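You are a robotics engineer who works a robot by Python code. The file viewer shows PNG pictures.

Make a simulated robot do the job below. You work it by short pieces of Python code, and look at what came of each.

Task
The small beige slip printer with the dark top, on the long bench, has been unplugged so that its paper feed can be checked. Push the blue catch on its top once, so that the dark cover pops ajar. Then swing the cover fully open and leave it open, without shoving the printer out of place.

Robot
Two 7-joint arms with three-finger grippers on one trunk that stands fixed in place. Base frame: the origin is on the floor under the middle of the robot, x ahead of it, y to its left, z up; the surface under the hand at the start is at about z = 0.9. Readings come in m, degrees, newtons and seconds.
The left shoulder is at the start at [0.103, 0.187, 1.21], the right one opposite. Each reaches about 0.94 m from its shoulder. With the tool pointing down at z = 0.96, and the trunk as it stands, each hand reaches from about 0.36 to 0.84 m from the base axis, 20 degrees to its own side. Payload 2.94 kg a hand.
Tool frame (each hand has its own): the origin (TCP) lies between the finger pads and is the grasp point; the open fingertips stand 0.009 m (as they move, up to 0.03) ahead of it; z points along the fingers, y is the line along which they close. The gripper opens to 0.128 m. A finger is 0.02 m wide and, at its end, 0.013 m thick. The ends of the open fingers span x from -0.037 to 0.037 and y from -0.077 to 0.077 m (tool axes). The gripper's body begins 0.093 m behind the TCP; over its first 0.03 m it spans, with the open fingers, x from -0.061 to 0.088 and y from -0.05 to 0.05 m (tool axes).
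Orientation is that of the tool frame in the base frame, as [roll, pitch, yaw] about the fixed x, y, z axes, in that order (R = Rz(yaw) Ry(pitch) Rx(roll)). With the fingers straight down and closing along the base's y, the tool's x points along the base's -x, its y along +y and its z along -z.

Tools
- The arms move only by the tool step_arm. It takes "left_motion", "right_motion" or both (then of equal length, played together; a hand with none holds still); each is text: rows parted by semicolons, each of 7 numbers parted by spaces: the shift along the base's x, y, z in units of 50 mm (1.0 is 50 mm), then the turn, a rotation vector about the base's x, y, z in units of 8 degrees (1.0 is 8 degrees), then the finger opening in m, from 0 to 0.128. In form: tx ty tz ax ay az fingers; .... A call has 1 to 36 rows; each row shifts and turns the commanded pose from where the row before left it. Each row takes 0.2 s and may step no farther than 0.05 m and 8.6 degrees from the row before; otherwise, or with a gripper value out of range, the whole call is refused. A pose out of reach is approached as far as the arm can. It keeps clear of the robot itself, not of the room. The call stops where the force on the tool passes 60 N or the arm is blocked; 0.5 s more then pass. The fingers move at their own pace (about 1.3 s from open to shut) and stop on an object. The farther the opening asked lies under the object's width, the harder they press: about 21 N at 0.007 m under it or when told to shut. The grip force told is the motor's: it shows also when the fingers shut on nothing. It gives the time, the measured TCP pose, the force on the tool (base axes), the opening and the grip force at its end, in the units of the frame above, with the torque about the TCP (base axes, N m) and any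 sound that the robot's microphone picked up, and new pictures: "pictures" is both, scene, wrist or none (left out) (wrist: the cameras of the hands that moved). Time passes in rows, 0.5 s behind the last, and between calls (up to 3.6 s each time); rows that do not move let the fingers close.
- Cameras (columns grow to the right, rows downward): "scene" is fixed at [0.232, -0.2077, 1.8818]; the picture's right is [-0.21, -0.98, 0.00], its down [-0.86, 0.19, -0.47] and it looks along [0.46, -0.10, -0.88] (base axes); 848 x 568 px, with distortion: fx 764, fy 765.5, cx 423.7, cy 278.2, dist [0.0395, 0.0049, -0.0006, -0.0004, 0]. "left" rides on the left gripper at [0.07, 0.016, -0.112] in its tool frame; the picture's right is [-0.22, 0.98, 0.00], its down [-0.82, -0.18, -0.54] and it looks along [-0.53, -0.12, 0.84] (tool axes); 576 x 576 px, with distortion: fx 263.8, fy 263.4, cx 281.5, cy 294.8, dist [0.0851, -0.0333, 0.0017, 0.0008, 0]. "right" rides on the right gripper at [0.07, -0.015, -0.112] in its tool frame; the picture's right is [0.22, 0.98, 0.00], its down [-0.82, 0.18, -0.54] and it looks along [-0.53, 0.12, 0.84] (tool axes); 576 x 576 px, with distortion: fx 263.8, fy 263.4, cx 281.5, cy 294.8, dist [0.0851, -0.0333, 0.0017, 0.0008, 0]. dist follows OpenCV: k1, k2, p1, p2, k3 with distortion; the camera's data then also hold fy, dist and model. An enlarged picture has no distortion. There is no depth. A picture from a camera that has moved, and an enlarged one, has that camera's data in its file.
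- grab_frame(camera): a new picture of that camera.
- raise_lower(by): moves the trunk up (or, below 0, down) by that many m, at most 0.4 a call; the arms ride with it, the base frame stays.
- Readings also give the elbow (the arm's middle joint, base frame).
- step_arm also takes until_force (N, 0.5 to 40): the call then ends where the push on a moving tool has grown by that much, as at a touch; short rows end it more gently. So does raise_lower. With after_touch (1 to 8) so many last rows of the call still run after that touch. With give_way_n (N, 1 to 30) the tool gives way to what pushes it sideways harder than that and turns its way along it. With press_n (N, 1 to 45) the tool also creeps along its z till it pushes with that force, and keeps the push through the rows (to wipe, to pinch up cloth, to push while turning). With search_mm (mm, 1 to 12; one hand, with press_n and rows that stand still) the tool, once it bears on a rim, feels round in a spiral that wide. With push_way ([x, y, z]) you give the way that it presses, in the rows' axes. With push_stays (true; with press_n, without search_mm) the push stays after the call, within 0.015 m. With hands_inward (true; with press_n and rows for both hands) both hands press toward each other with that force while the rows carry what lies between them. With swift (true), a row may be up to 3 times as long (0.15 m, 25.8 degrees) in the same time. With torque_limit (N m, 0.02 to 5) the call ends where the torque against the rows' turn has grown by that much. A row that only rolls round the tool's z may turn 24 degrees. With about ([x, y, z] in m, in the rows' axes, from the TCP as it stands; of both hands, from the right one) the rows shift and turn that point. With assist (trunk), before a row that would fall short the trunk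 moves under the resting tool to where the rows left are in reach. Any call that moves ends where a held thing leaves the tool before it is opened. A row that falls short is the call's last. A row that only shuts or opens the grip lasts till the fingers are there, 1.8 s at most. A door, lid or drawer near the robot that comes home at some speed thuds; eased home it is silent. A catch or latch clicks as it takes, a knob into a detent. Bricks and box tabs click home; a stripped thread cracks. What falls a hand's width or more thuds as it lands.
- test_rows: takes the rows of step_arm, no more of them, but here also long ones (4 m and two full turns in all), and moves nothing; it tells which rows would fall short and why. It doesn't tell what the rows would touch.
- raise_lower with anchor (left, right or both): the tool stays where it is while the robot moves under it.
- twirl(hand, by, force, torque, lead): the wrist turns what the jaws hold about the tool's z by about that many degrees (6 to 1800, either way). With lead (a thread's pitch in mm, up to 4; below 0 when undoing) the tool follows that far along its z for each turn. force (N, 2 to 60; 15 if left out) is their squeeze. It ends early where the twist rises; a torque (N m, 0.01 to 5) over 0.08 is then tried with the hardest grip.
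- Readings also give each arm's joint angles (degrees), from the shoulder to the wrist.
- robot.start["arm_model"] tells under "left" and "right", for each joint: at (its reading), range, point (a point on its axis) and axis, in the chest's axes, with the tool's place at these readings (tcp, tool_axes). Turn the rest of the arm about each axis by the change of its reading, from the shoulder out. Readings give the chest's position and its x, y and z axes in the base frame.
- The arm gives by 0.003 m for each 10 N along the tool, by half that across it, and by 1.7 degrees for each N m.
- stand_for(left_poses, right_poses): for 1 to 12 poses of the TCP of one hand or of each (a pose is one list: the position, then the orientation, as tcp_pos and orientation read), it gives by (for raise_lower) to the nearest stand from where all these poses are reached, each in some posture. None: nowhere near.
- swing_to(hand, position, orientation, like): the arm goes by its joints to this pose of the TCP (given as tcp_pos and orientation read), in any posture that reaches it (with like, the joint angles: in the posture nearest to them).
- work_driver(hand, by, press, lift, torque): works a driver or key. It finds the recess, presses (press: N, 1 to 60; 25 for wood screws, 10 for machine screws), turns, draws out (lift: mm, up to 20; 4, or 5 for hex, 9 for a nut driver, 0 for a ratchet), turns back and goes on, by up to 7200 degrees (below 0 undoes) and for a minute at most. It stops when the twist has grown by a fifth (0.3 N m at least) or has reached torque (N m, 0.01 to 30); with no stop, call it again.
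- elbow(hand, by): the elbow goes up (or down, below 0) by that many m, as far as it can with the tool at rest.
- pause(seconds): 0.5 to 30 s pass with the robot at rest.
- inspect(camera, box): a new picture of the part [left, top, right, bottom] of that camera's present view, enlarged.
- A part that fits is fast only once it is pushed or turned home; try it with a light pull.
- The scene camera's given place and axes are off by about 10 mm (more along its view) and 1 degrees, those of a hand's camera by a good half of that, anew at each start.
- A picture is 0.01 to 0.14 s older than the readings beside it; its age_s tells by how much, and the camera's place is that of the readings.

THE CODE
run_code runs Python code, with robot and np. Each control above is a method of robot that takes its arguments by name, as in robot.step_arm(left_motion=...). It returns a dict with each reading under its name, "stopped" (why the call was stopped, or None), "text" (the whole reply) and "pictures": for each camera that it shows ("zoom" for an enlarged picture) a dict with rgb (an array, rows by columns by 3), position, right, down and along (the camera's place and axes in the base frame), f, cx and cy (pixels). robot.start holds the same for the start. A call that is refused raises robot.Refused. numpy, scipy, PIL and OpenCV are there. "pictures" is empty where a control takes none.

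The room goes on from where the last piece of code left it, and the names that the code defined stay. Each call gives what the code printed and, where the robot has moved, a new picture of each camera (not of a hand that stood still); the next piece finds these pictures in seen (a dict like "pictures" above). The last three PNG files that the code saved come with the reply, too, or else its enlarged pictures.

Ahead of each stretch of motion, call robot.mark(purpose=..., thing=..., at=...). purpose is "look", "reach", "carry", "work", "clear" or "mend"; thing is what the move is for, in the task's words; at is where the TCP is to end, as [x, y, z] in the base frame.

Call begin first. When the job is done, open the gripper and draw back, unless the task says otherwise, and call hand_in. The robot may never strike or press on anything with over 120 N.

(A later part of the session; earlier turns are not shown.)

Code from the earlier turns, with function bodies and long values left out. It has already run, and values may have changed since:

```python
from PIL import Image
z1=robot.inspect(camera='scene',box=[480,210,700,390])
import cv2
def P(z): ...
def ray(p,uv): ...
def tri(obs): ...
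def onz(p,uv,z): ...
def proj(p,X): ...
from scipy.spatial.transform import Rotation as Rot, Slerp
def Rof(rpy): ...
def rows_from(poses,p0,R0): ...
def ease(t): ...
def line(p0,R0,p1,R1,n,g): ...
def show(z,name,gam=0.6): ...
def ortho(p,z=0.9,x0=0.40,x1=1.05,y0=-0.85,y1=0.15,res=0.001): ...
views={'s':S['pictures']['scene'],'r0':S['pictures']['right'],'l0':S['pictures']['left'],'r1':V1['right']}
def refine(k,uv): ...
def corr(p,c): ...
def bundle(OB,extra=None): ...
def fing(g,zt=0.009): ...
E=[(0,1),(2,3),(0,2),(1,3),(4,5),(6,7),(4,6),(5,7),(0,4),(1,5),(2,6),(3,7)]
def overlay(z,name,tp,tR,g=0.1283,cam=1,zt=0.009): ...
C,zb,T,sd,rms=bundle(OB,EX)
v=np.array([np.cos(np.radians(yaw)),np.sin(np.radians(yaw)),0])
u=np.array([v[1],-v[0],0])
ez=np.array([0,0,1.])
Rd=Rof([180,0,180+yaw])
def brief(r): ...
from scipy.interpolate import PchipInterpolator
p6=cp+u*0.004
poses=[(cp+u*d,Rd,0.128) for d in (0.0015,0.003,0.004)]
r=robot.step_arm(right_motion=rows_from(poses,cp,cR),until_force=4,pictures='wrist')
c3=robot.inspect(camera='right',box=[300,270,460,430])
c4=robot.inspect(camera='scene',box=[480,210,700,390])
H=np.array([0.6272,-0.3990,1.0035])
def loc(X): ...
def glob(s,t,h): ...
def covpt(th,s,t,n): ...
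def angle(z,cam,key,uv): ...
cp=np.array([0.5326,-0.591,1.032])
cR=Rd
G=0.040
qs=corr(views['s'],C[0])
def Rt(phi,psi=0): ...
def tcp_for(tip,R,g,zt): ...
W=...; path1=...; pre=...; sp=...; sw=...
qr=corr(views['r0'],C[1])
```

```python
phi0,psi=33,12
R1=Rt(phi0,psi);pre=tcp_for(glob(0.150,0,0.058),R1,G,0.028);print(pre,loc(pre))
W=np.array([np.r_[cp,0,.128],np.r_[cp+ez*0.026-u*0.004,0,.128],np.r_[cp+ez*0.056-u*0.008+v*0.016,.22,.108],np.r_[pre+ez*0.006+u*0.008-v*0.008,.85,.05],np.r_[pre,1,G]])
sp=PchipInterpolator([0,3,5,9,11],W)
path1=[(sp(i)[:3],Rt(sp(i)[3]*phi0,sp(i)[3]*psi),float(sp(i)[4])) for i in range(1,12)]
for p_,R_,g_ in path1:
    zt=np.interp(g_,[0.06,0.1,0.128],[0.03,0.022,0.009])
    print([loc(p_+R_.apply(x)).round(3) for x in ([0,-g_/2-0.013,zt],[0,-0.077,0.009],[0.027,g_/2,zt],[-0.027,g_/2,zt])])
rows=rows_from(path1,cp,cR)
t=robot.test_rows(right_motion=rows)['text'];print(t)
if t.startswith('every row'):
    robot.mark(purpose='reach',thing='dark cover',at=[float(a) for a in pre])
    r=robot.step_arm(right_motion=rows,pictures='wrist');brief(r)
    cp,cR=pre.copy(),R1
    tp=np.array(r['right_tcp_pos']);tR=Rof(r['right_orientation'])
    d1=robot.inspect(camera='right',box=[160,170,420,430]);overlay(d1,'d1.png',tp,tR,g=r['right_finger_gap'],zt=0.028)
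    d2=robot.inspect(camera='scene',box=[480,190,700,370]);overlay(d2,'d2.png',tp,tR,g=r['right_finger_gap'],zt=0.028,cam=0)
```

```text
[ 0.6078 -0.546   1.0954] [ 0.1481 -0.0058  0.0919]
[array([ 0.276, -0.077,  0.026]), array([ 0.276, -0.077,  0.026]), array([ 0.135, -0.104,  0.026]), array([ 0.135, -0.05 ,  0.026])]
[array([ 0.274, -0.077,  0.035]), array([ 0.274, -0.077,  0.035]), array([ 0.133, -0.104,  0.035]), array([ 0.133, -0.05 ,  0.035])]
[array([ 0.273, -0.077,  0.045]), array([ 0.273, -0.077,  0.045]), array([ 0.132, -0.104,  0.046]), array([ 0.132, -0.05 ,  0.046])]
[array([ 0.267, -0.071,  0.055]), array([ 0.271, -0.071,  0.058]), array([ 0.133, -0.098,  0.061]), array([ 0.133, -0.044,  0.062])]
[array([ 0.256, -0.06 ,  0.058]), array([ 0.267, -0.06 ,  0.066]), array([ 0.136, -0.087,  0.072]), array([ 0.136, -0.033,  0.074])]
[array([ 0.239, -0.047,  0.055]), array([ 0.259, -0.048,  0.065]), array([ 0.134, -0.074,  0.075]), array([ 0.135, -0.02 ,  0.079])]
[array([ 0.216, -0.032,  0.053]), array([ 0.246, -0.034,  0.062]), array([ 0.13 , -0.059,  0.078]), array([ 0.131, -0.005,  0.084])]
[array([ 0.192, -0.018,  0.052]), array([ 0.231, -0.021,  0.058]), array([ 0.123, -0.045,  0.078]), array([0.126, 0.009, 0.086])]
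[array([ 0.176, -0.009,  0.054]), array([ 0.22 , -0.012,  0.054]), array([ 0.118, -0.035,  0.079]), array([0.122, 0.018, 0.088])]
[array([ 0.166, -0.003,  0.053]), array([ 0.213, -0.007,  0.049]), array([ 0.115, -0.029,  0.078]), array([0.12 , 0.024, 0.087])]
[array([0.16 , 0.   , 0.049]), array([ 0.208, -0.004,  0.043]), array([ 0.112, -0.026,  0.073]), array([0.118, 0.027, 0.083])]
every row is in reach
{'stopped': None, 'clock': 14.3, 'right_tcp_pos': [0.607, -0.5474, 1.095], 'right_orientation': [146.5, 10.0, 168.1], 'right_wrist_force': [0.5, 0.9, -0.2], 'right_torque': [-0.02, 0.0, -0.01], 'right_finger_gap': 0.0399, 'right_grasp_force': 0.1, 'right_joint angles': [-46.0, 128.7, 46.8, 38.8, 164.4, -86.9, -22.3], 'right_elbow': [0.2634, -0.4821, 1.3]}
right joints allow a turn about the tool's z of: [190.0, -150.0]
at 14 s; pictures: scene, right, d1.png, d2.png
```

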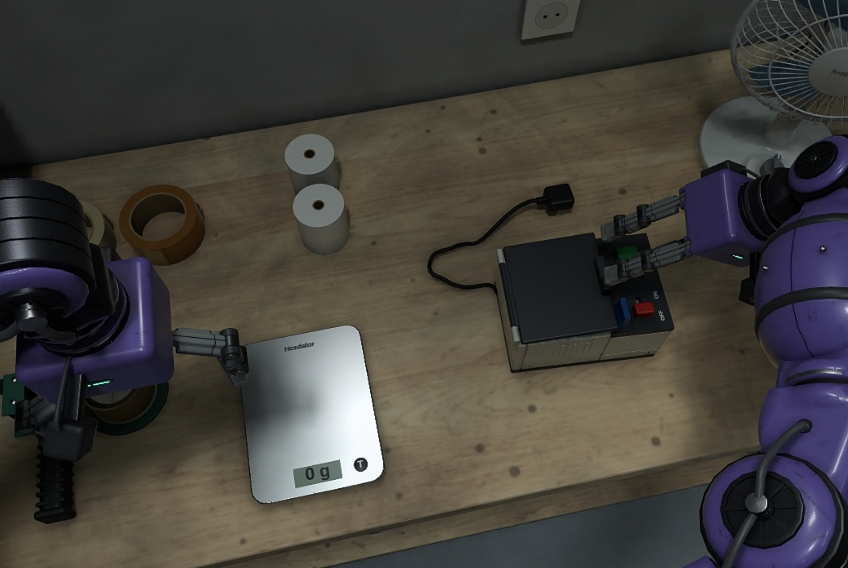

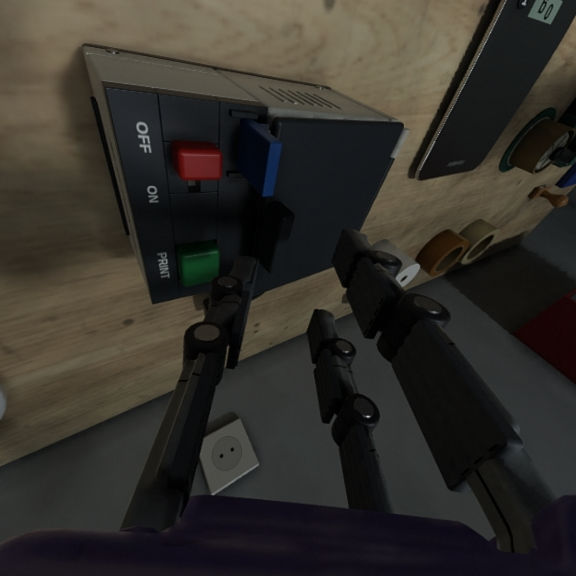

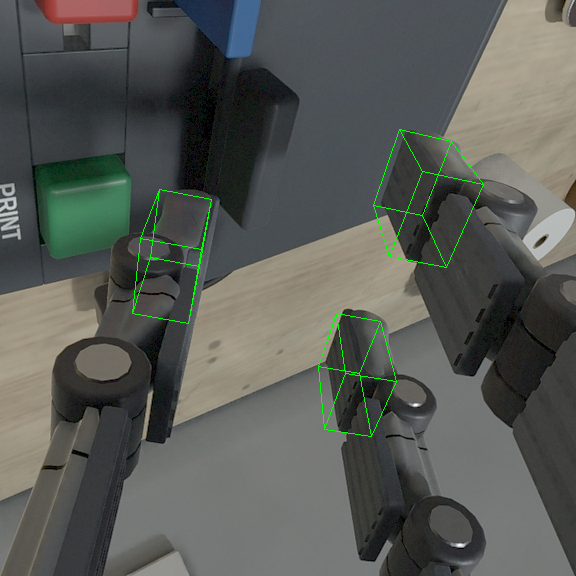

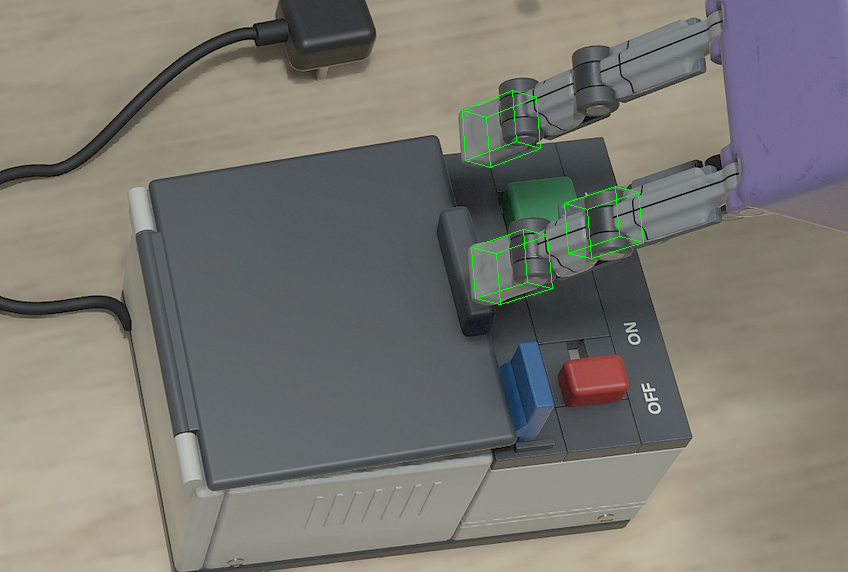

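```python
print(angle(d2,0,'cov_front_far',(437,137)),angle(d2,0,'cov_front_near',(515,440)))
e1=robot.inspect(camera='right',box=[215,90,315,190]);show(e1,'e1.png',0.45)
e2=robot.inspect(camera='right',box=[205,180,315,290]);show(e2,'e2.png',0.35)
e3=robot.inspect(camera='scene',box=[570,290,660,350]);show(e3,'e3.png',0.6)
```

```text
(np.float64(5.199999999999964), np.float64(1.5606565356057602)) (np.float64(5.199999999999964), np.float64(2.801219818501209))
at 14 s; pictures: e1.png, e2.png, e3.png
```

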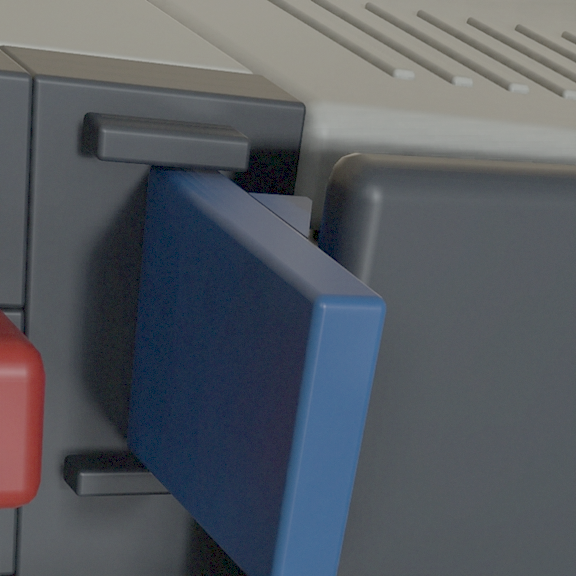

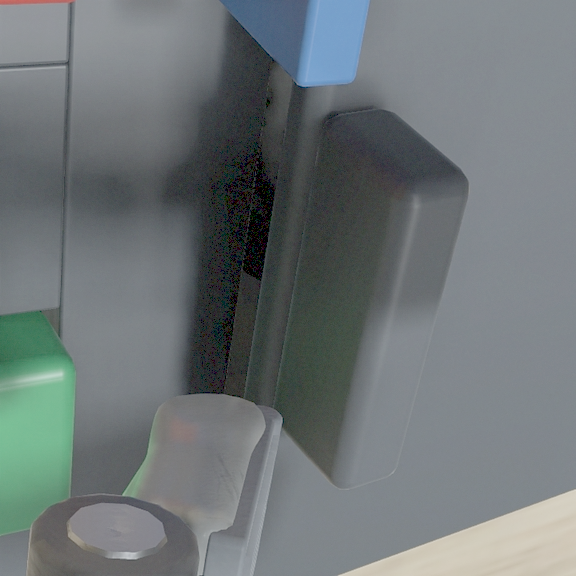

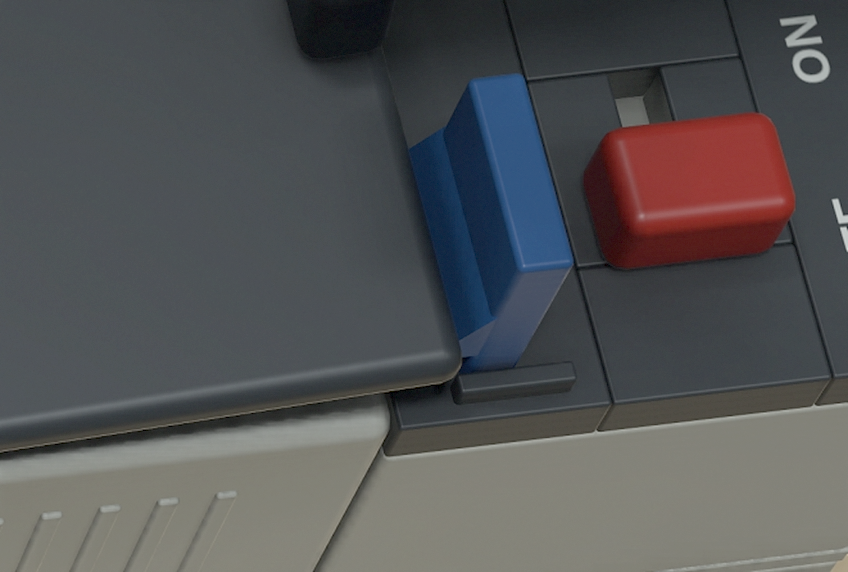

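```python
def drawbox(im,q,pts,col):
    U=[tuple(np.round(proj(q,x)).astype(int).tolist()) for x in pts]
    for i,j in E: cv2.line(im,U[i],U[j],col,1)
def ov2(z,name,th,cam=1,g=None,zt=0.029,gam=0.45):
    p=P(z) if 'pictures' in z else z
    im=np.ascontiguousarray((255*(p['rgb']/255.)**gam).astype(np.uint8));q=corr(p,C[cam])
    drawbox(im,q,[covpt(th,s,t,n) for n in(-0.003,0.0036) for s in(0.005,0.1265) for t in(-0.068,0.069)],(255,255,0))
    drawbox(im,q,[covpt(th,s,t,n) for n in(0.0036,0.0235) for s in(0.1155,0.1255) for t in(-0.024,0.026)],(255,128,0))
    for k in('seamA','seamB','seamC','seamD','top_front_near','top_front_far','blue_far_cov','blue_far_front','blue_near_front','base_back_near','base_front_near'):
        cv2.circle(im,tuple(np.round(proj(q,T[k])).astype(int).tolist()),3,(255,0,255),1)
    if g:
        for b in fing(g,zt): drawbox(im,q,[tp+tR.apply(x) for x in b],(0,255,0))
    Image.fromarray(im).save(name)
e4=robot.inspect(camera='right',box=[150,90,350,290]);ov2(e4,'e4.png',5.2,g=0.04)
e5=robot.inspect(camera='right',box=[290,220,420,350]);ov2(e5,'e5.png',5.2,g=0.04)
ov2(e2,'e2.png',5.2,g=0.04)
```

```text
at 14 s; pictures: e4.png, e5.png, e2.png
```

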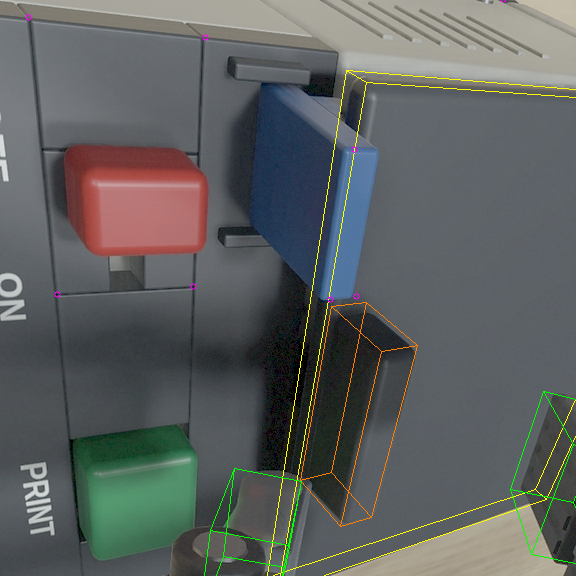

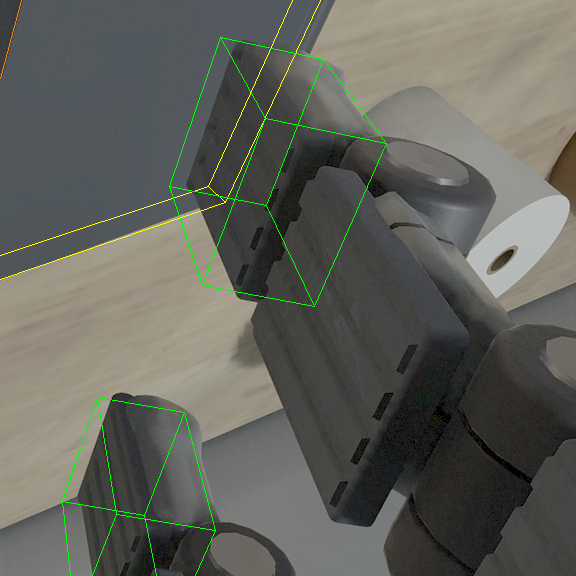

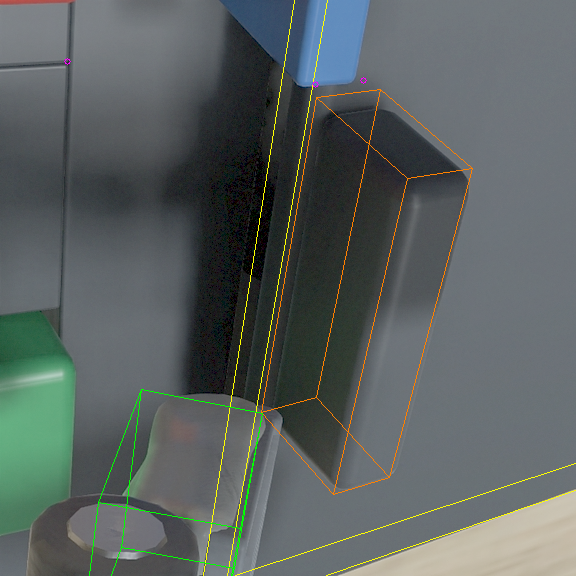

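```python
def hook(th,phi,psi,dep,g,clear=0.0,t=0.001):
    a=np.radians(phi);m=-u*np.cos(a)+ez*np.sin(a);d=-u*np.sin(a)-ez*np.cos(a)
    tip=covpt(th,0.1235,t,-0.0005)-(0.002+clear)*m+dep*d
    R=Rt(phi,psi);return tip-R.apply([0,-g/2+0.001,0.030]),R
path2=[]
n=7
for i in range(1,n+1):
    e=ease(i/n)
    pe,Re=hook(5.2,32,4,0.003,0.030,0.001)
    bulge=np.sin(np.pi*e)*0.002*u
    path2.append((cp+(pe-cp)*e+bulge,Rt(33-e,12-8*e),0.030 if i>=3 else 0.04))
for p_,R_,g_ in path2:
    print([loc(p_+R_.apply(x)).round(4) for x in ([0.01,-g_/2-0.012,.03],[0,-g_/2+.001,.03],[0.037,g_/2+.001,.03],[-0.037,g_/2+.001,.03])])
sw=[]
for th in np.linspace(8,120,20):
    p_,R_=hook(th,np.interp(th,[5,35,55,90,120],[32,32,20,-8,-22]),np.interp(th,[5,35,120],[4,10,14]),np.interp(th,[5,30,55],[0.003,0.004,0.014]),0.03);sw.append((p_,R_,0.03))
print(robot.test_rows(right_motion=rows_from(path2+sw,cp,cR))['text'])
rows=rows_from(path2,cp,cR)
t=robot.test_rows(right_motion=rows)['text'];print(t)
if t.startswith('every row'):
    robot.mark(purpose='reach',thing='dark cover',at=[float(a) for a in pe])
    r=robot.step_arm(right_motion=rows,pictures='wrist');brief(r)
    cp,cR=pe.copy(),Re;print(cp,cR.as_euler('xyz',degrees=True))
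    tp=np.array(r['right_tcp_pos']);tR=Rof(r['right_orientation'])
    g1=robot.inspect(camera='right',box=[190,190,350,350]);ov2(g1,'g1.png',5.2,g=r['right_finger_gap'],zt=0.03);show(g1,'g1b.png',0.4)
    g2_=robot.inspect(camera='scene',box=[560,230,690,340]);show(g2_,'g2.png',0.6)
```

```text
[array([ 0.1572, -0.0093,  0.0452]), array([0.1473, 0.0005, 0.054 ]), array([ 0.1097, -0.0358,  0.0695]), array([0.1178, 0.0367, 0.0819])]
[array([ 0.1552, -0.0093,  0.0378]), array([0.1453, 0.0005, 0.0464]), array([ 0.1081, -0.0359,  0.0624]), array([0.1153, 0.0369, 0.0737])]
[array([ 0.148 , -0.0092,  0.0304]), array([0.1379, 0.0007, 0.0387]), array([ 0.1096, -0.0359,  0.0501]), array([0.1157, 0.0372, 0.0596])]
[array([ 0.144 , -0.0091,  0.0194]), array([0.1337, 0.0008, 0.0274]), array([ 0.1059, -0.0359,  0.0396]), array([0.1108, 0.0375, 0.0473])]
[array([ 0.1396, -0.0091,  0.0093]), array([0.1291, 0.0009, 0.017 ]), array([ 0.1018, -0.0359,  0.03  ]), array([0.1056, 0.0377, 0.0361])]
[array([ 0.136 , -0.009 ,  0.0019]), array([0.1254, 0.001 , 0.0095]), array([ 0.0985, -0.0359,  0.023 ]), array([0.1015, 0.0379, 0.0278])]
[array([ 0.1346, -0.009 , -0.0009]), array([0.124 , 0.001 , 0.0066]), array([ 0.0972, -0.0359,  0.0203]), array([0.0999, 0.0379, 0.0246])]
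every row is in reach
every row is in reach
{'stopped': None, 'clock': 16.2, 'right_tcp_pos': [0.6125, -0.5263, 1.0421], 'right_orientation': [147.8, 3.4, 172.6], 'right_wrist_force': [-0.3, 0.7, -0.1], 'right_torque': [-0.02, 0.06, 0.01], 'right_finger_gap': 0.0299, 'right_grasp_force': 0.1, 'right_joint angles': [-61.0, 137.3, 54.9, 27.6, 165.0, -93.6, -25.2], 'right_elbow': [0.3084, -0.4579, 1.261]}
right joints allow a turn about the tool's z of: [190.0, -150.0]
[ 0.6144 -0.5263  1.0429] [147.9372   3.3914 172.6178]
at 16 s; pictures: scene, right, g1.png, g1b.png, g2.png
```

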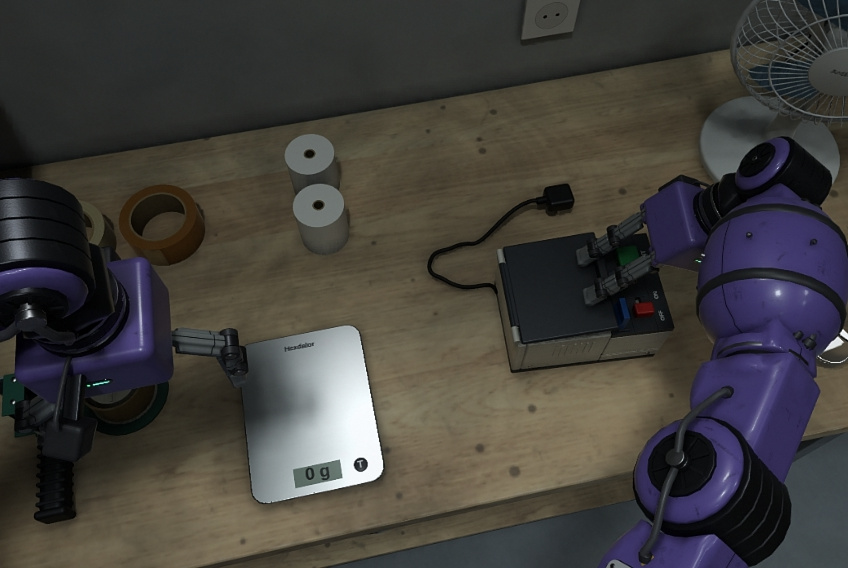

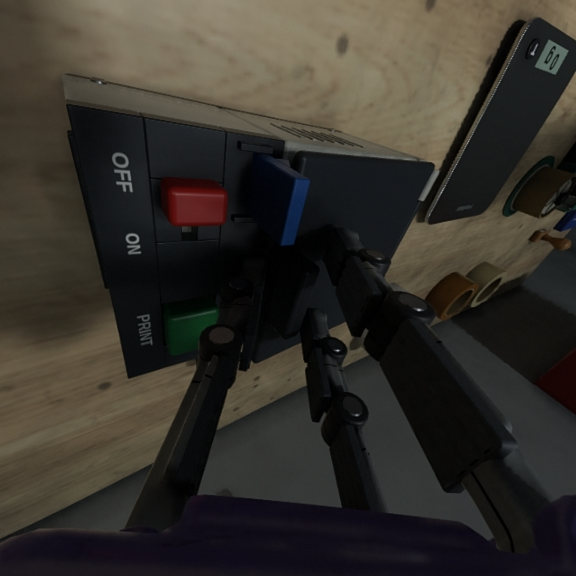

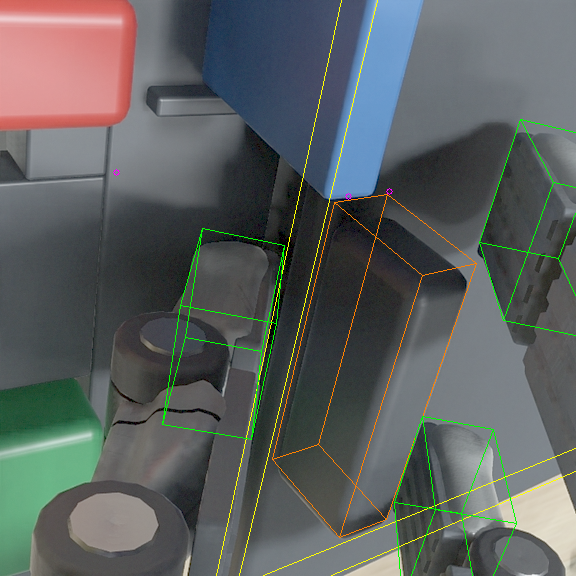

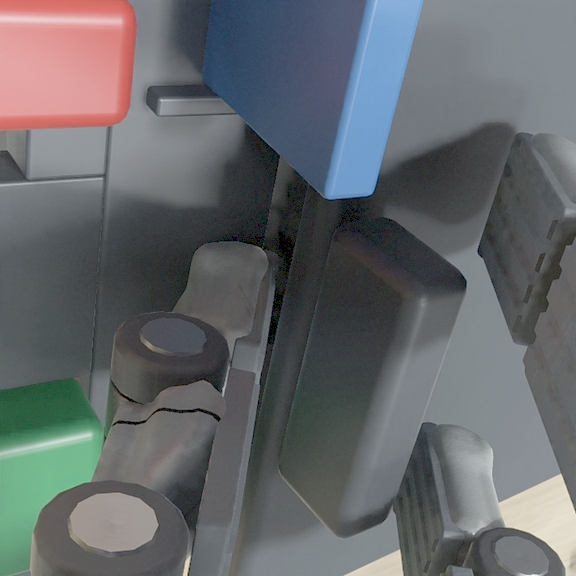

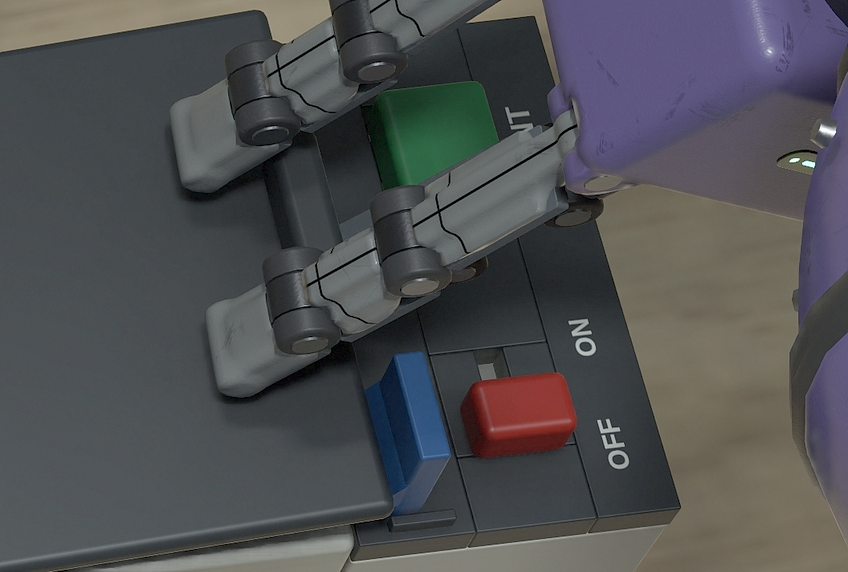

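```python
a=np.radians(32);m=-u*np.cos(a)+ez*np.sin(a)
pg=cp+v*0.0025-m*0.0015+ez*0.0005
robot.mark(purpose='reach',thing='dark cover',at=[float(a) for a in pg])
r=robot.step_arm(right_motion=rows_from([(pg,cR,0.021),(pg,cR,0.021)],cp,cR),pictures='wrist');brief(r)
cp=pg.copy();print(cp)
tp=np.array(r['right_tcp_pos']);tR=Rof(r['right_orientation'])
h1=robot.inspect(camera='right',box=[190,190,350,350]);show(h1,'h1.png',0.4)
h2=robot.inspect(camera='scene',box=[560,230,690,340]);show(h2,'h2.png',0.6)
```

```text
{'stopped': None, 'clock': 17.3, 'right_tcp_pos': [0.6157, -0.5279, 1.0422], 'right_orientation': [148.3, 3.7, 172.7], 'right_wrist_force': [0.9, -0.2, -1.1], 'right_torque': [-0.15, -0.11, 0.21], 'right_finger_gap': 0.026, 'right_grasp_force': 12.1, 'right_joint angles': [-61.9, 137.9, 56.0, 26.1, 164.5, -94.1, -25.5], 'right_elbow': [0.31, -0.4564, 1.2595]}
right joints allow a turn about the tool's z of: [190.0, -140.0]
[ 0.6168 -0.5278  1.0426]
at 17 s; pictures: scene, right, h1.png, h2.png
```

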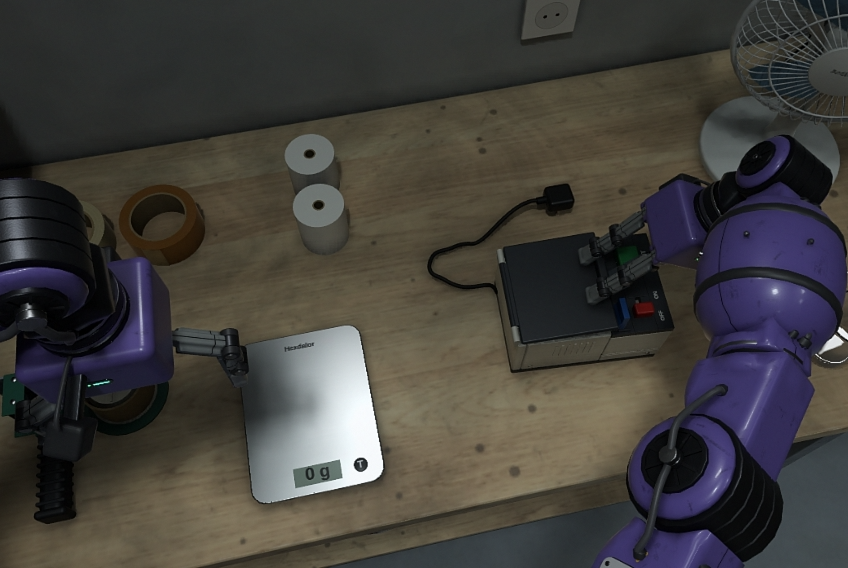

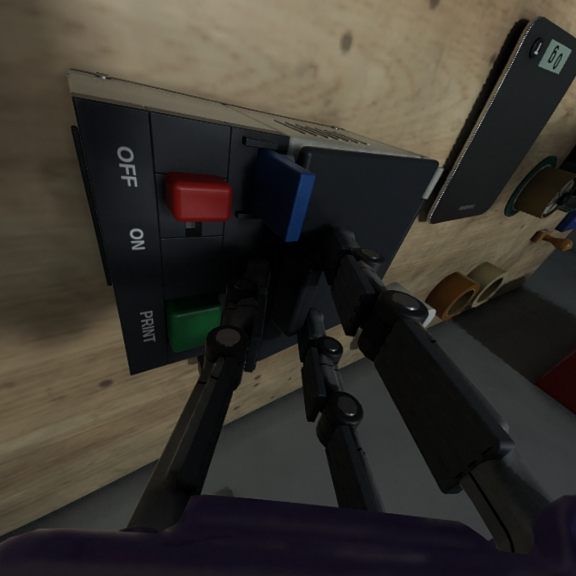

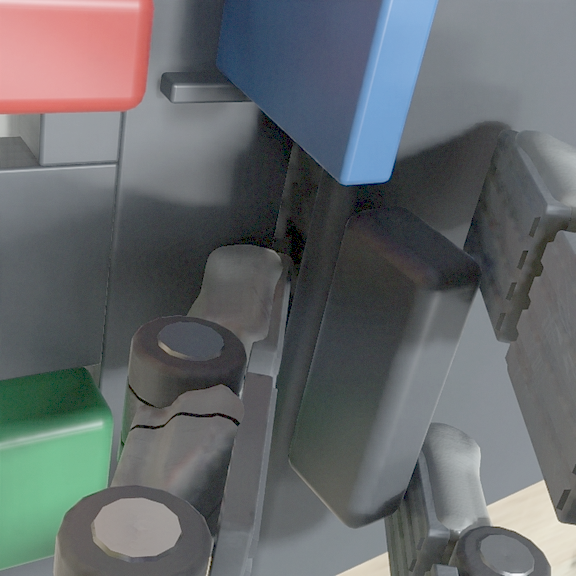

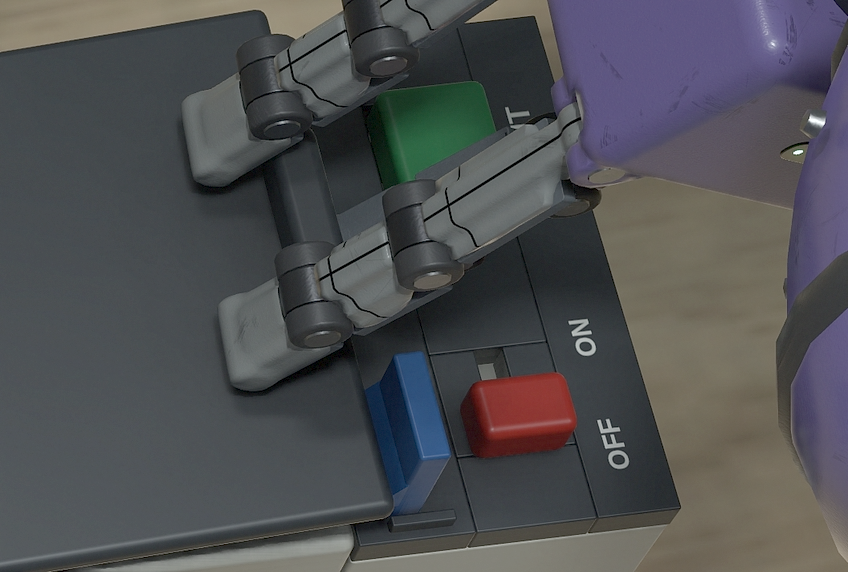

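```python
def wid(al): a=np.radians(al);return 0.0065*np.cos(a)+0.0215*np.sin(a)+0.008
offs=cp-hook(5.2,32,4,0.003,wid(37.2))[0];print(offs,cR.inv().apply(offs))
offt=cR.inv().apply(offs)
path3=[]
for th in (7,9.5,12.5,16,20,24,28,32,36,40,45):
    phi=np.interp(th,[5.2,45],[32,24]);psi=np.interp(th,[5.2,45],[4,7])
    p_,R_=hook(th,phi,psi,np.interp(th,[5.2,45],[0.003,0.004]),wid(th+phi))
    path3.append((p_+R_.apply(offt),R_,0.021 if th<12 else 0.024 if th<24 else 0.027))
rows=rows_from(path3,cp,cR)
t=robot.test_rows(right_motion=rows)['text'];print(t)
if t.startswith('every row'):
    robot.mark(purpose='work',thing='dark cover',at=[float(a) for a in path3[-1][0]])
    r=robot.step_arm(right_motion=rows,until_force=7,pictures='wrist');brief(r)
    cp,cR=path3[-1][0].copy(),path3[-1][1];print(cp,cR.as_euler('xyz',degrees=True))
    tp=np.array(r['right_tcp_pos']);tR=Rof(r['right_orientation'])
    i1=robot.inspect(camera='right',box=[190,190,350,350]);show(i1,'i1.png',0.4)
    i2=robot.inspect(camera='right',box=[60,60,420,420]);ov2(i2,'i2.png',45)
```

```text
[ 0.0024 -0.0007  0.0002] [-0.0025 -0.0003 -0.0002]
every row is in reach
{'stopped': None, 'clock': 21.2, 'right_tcp_pos': [0.6174, -0.4859, 1.1182], 'right_orientation': [156.0, 6.4, 172.2], 'right_wrist_force': [0.7, 0.2, -1.3], 'right_torque': [-0.14, 0.05, 0.2], 'right_finger_gap': 0.0297, 'right_grasp_force': 7.5, 'right_joint angles': [-38.9, 128.2, 57.3, 51.5, 142.3, -86.1, -6.7], 'right_elbow': [0.2561, -0.4824, 1.3181]}
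right joints allow a turn about the tool's z of: [180.0, -170.0]
[ 0.619  -0.4862  1.1194] [155.8403   6.3922 171.881 ]
at 21 s; pictures: scene, right, i1.png, i2.png
```

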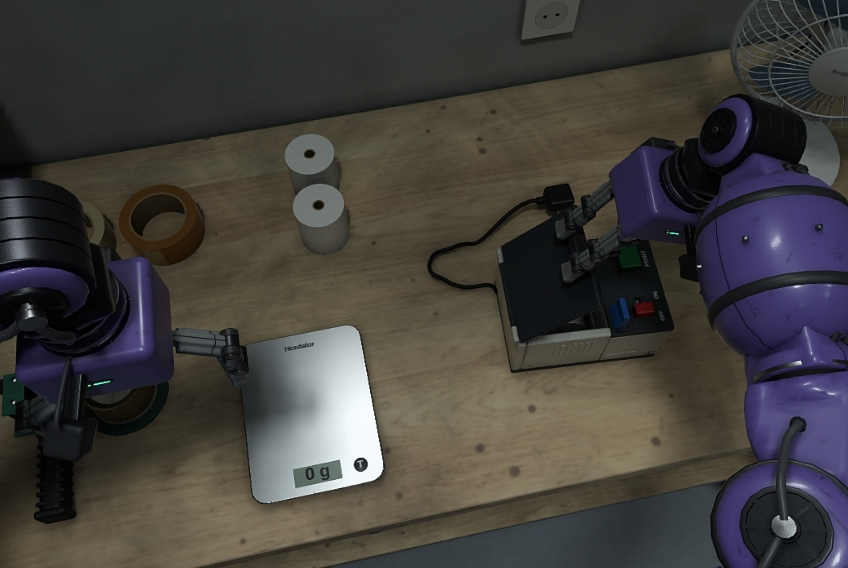

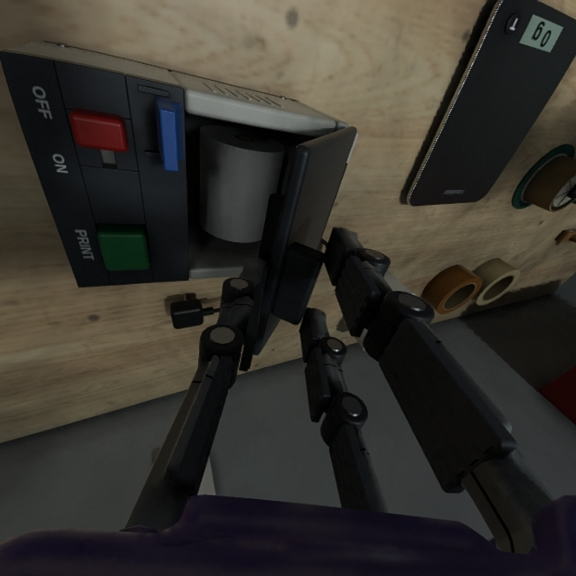

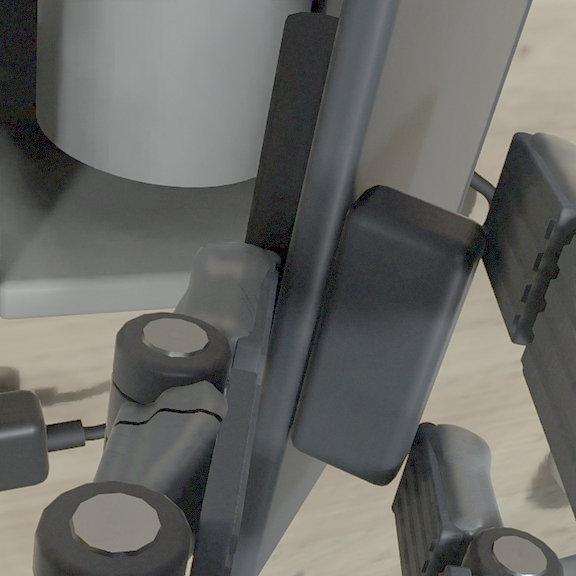

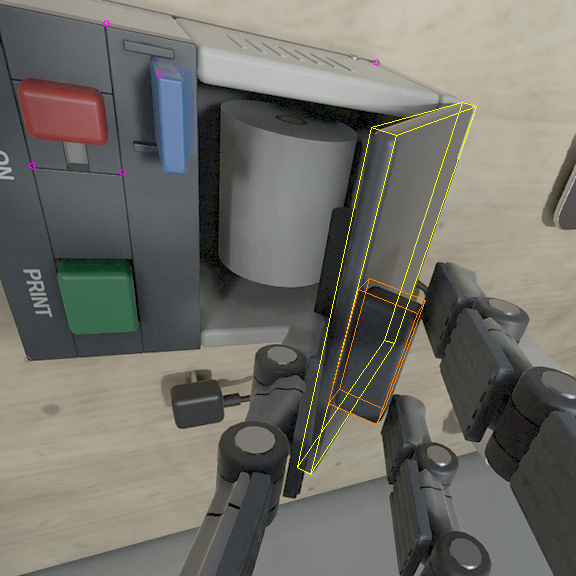

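```python
def pose_at(th):
    phi=np.interp(th,[45,88,110,130],[24,-12,-28,-40]);psi=np.interp(th,[45,88,110],[7,10,12])
    p_,R_=hook(th,phi,psi,np.interp(th,[45,88],[0.004,0.0045]),wid(th+phi))
    return (p_+R_.apply(offt),R_,0.027)
path4=[pose_at(th) for th in (48,52,57,62,67,72,77,81,85,88)]
print(robot.test_rows(right_motion=rows_from(path4+[pose_at(t) for t in range(91,131,3)],cp,cR))['text'])
rows=rows_from(path4,cp,cR)
t=robot.test_rows(right_motion=rows)['text'];print(t)
if t.startswith('every row'):
    robot.mark(purpose='work',thing='dark cover',at=[float(a) for a in path4[-1][0]])
    r=robot.step_arm(right_motion=rows,until_force=5,pictures='wrist');brief(r)
    cp,cR=path4[-1][0].copy(),path4[-1][1];print(cp,cR.as_euler('xyz',degrees=True))
    tp=np.array(r['right_tcp_pos']);tR=Rof(r['right_orientation'])
    j1=robot.inspect(camera='right',box=[190,190,350,350]);show(j1,'j1.png',0.4)
    j2=robot.inspect(camera='right',box=[60,60,420,420]);ov2(j2,'j2.png',88)
```

```text
right hand would fall short: row 23, 24 (row 23: joint 2 at its end (1 is at the shoulder); short by 0.007 m and 2.0 degrees; another posture of the arm reaches the last pose; with assist the robot looks for a place from which the rows are in reach)
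every row is in reach
{'stopped': None, 'clock': 25.9, 'right_tcp_pos': [0.625, -0.388, 1.1494], 'right_orientation': [-167.6, 9.7, 176.6], 'right_wrist_force': [-1.1, -0.5, -0.2], 'right_torque': [0.0, -0.02, -0.1], 'right_finger_gap': 0.0294, 'right_grasp_force': 5.5, 'right_joint angles': [-20.6, 136.0, 52.6, 81.4, 107.0, -84.6, 28.1], 'right_elbow': [0.2709, -0.4407, 1.3713]}
right joints allow a turn about the tool's z of: [150.0, -200.0]
[ 0.6266 -0.3867  1.1496] [-167.8204    9.7793  176.8395]
at 26 s; pictures: scene, right, j1.png, j2.png
```

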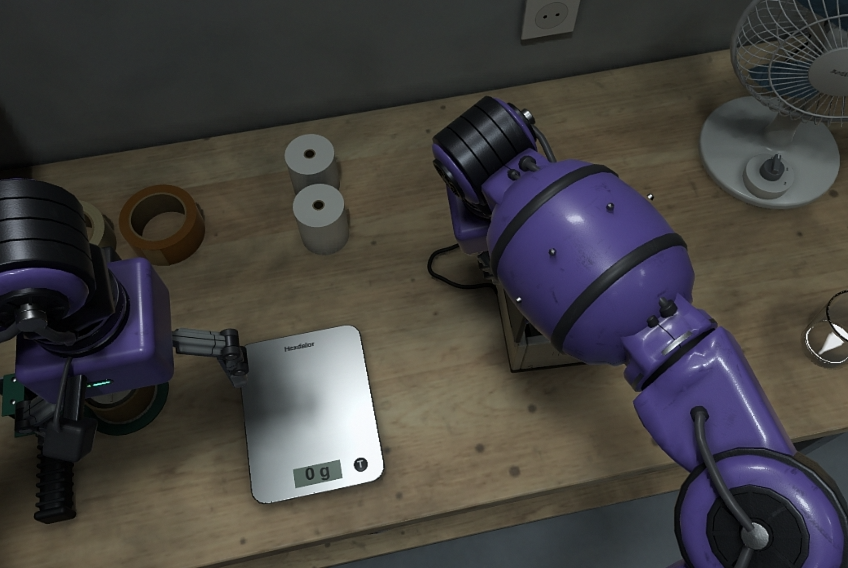

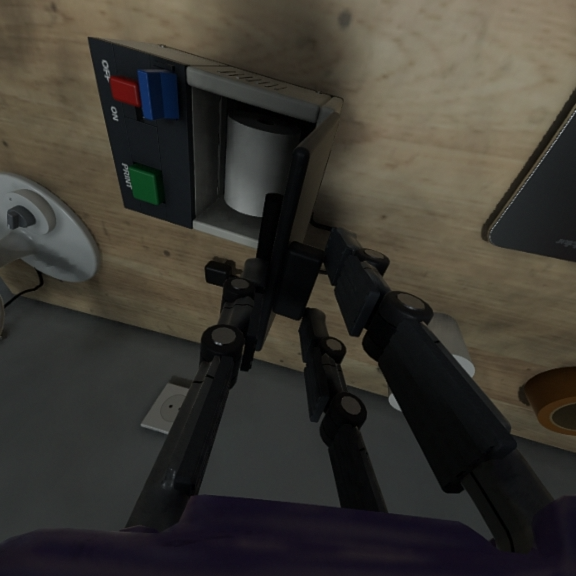

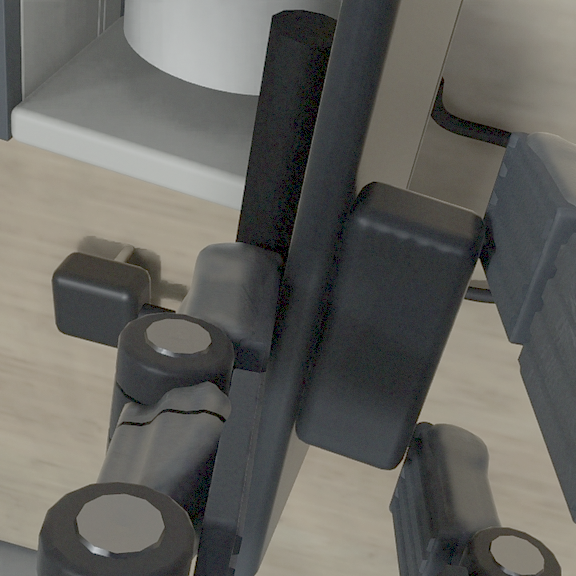

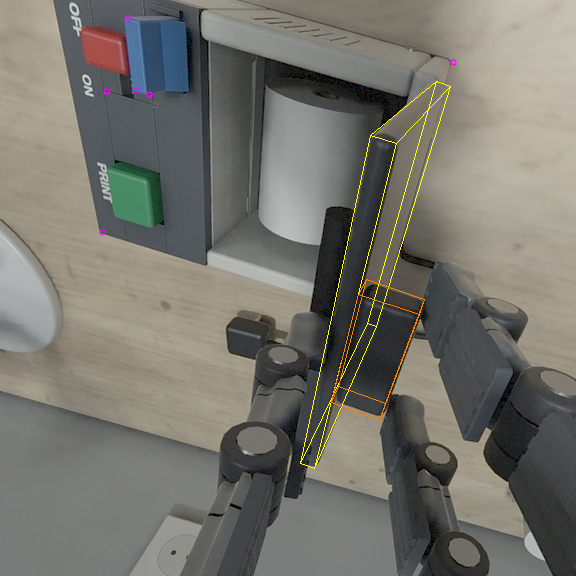

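```python
ths=np.arange(89.2,121,1.2)
path5=[pose_at(th) for th in ths]
rows=rows_from(path5,cp,cR)
t=robot.test_rows(right_motion=rows)['text'];print(t)
def th_now(tp):
    tt=np.arange(80,135,0.1);e=[np.linalg.norm((pose_at(x)[0]-tp)[1:]) for x in tt];return tt[np.argmin(e)]
if t.startswith('every row'):
    robot.mark(purpose='work',thing='dark cover',at=[float(a) for a in pose_at(110)[0]])
    r=robot.step_arm(right_motion=rows,until_force=2.5,pictures='wrist');brief(r)
    tp=np.array(r['right_tcp_pos']);tR=Rof(r['right_orientation'])
    thn=th_now(tp);print(thn)
    k1=robot.inspect(camera='right',box=[190,190,350,350]);show(k1,'k1.png',0.4)
    k2=robot.inspect(camera='right',box=[60,20,420,380]);ov2(k2,'k2.png',thn)
    k3=robot.inspect(camera='scene',box=[480,210,700,390]);ov2(k3,'k3.png',thn,cam=0,gam=0.7)
```

```text
every row is in reach
{'stopped': "stopped in row 15 (right hand): the force on the tool changed by as much as was asked; the commanded pose now lies on the row's line, as far along as the tool got", 'clock': 29.5, 'right_tcp_pos': [0.6293, -0.3483, 1.1409], 'right_orientation': [-155.3, 10.7, 179.4], 'right_wrist_force': [0.3, 0.2, -0.1], 'right_torque': [-0.04, -0.06, 0.03], 'right_finger_gap': 0.0288, 'right_grasp_force': 4.3, 'right_joint angles': [-19.6, 143.5, 50.0, 87.5, 100.4, -85.5, 37.9], 'right_elbow': [0.2895, -0.4021, 1.3933]}
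right joints allow a turn about the tool's z of: [130.0, -210.0]
stopped in row 15 (right hand): the force on the tool changed by as much as was asked; the commanded pose now lies on the row's line, as far along as the tool got
104.19999999999862
at 30 s; pictures: scene, right, k1.png, k2.png, k3.png
```

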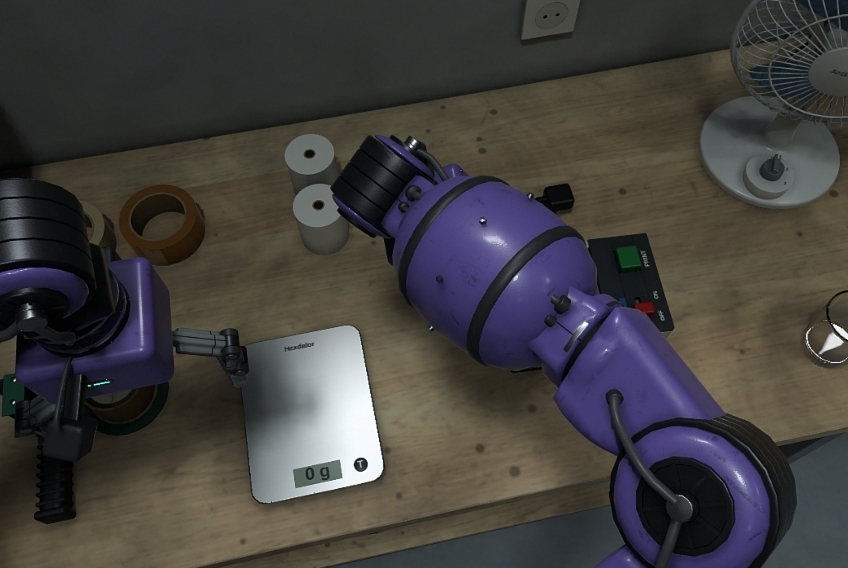

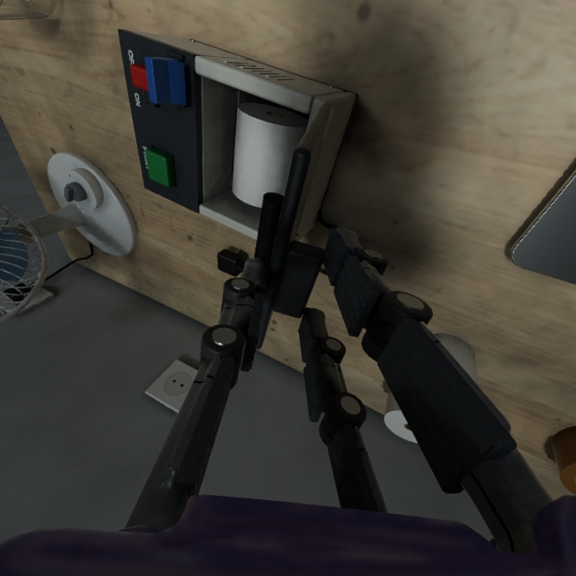

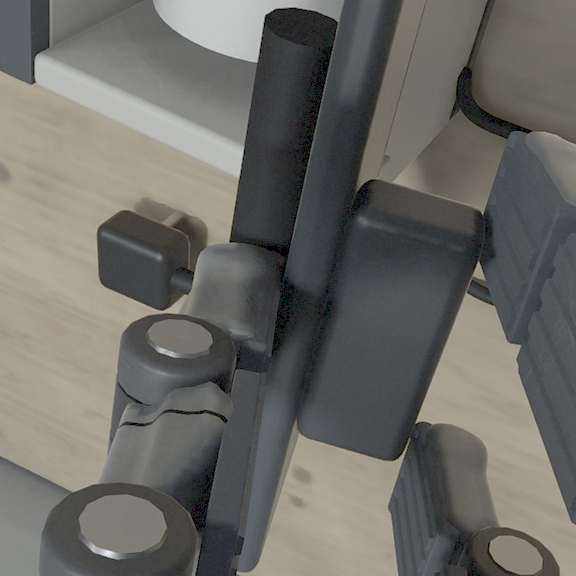

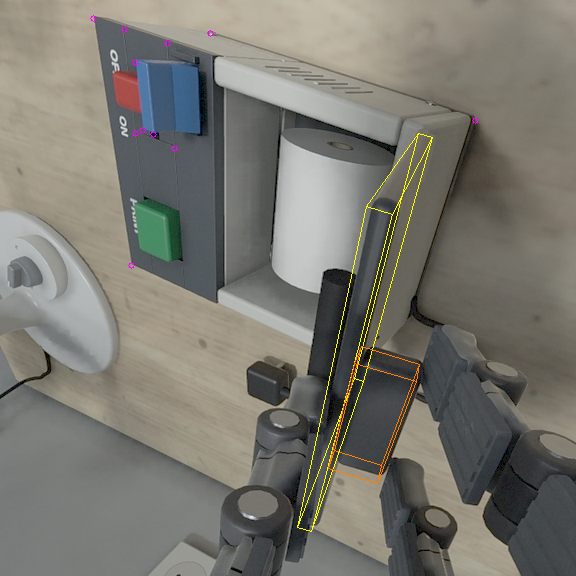

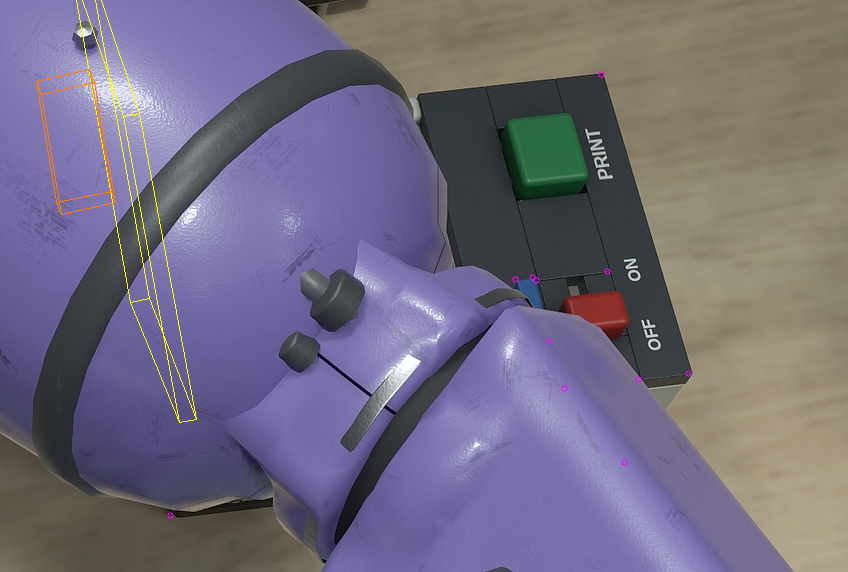

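```python
cp,cR,_=pose_at(thn)
path6=[pose_at(thn+d) for d in (0.6,1.2,1.8,1.8,1.8)]
robot.mark(purpose='work',thing='dark cover',at=[float(a) for a in path6[-1][0]])
r=robot.step_arm(right_motion=rows_from(path6,cp,cR),until_force=5,pictures='wrist');brief(r)
cp,cR,_=path6[-1]
tp=np.array(r['right_tcp_pos']);tR=Rof(r['right_orientation'])
print(th_now(tp),cp)
k4=robot.inspect(camera='right',box=[60,20,420,380]);ov2(k4,'k4.png',th_now(tp))
```

```text
{'stopped': "stopped in row 3 (right hand): the force on the tool changed by as much as was asked; the commanded pose now lies on the row's line, as far along as the tool got", 'clock': 30.7, 'right_tcp_pos': [0.6294, -0.348, 1.1406], 'right_orientation': [-154.6, 10.5, 179.4], 'right_wrist_force': [-0.2, -0.3, 0.2], 'right_torque': [-0.05, -0.02, -0.02], 'right_finger_gap': 0.0288, 'right_grasp_force': 4.5, 'right_joint angles': [-21.9, 142.9, 53.5, 87.4, 98.2, -87.5, 38.3], 'right_elbow': [0.295, -0.4015, 1.3877]}
right joints allow a turn about the tool's z of: [130.0, -210.0]
stopped in row 3 (right hand): the force on the tool changed by as much as was asked; the commanded pose now lies on the row's line, as far along as the tool got
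104.39999999999861 [ 0.6296 -0.3439  1.1406]
at 31 s; pictures: scene, k4.png
```

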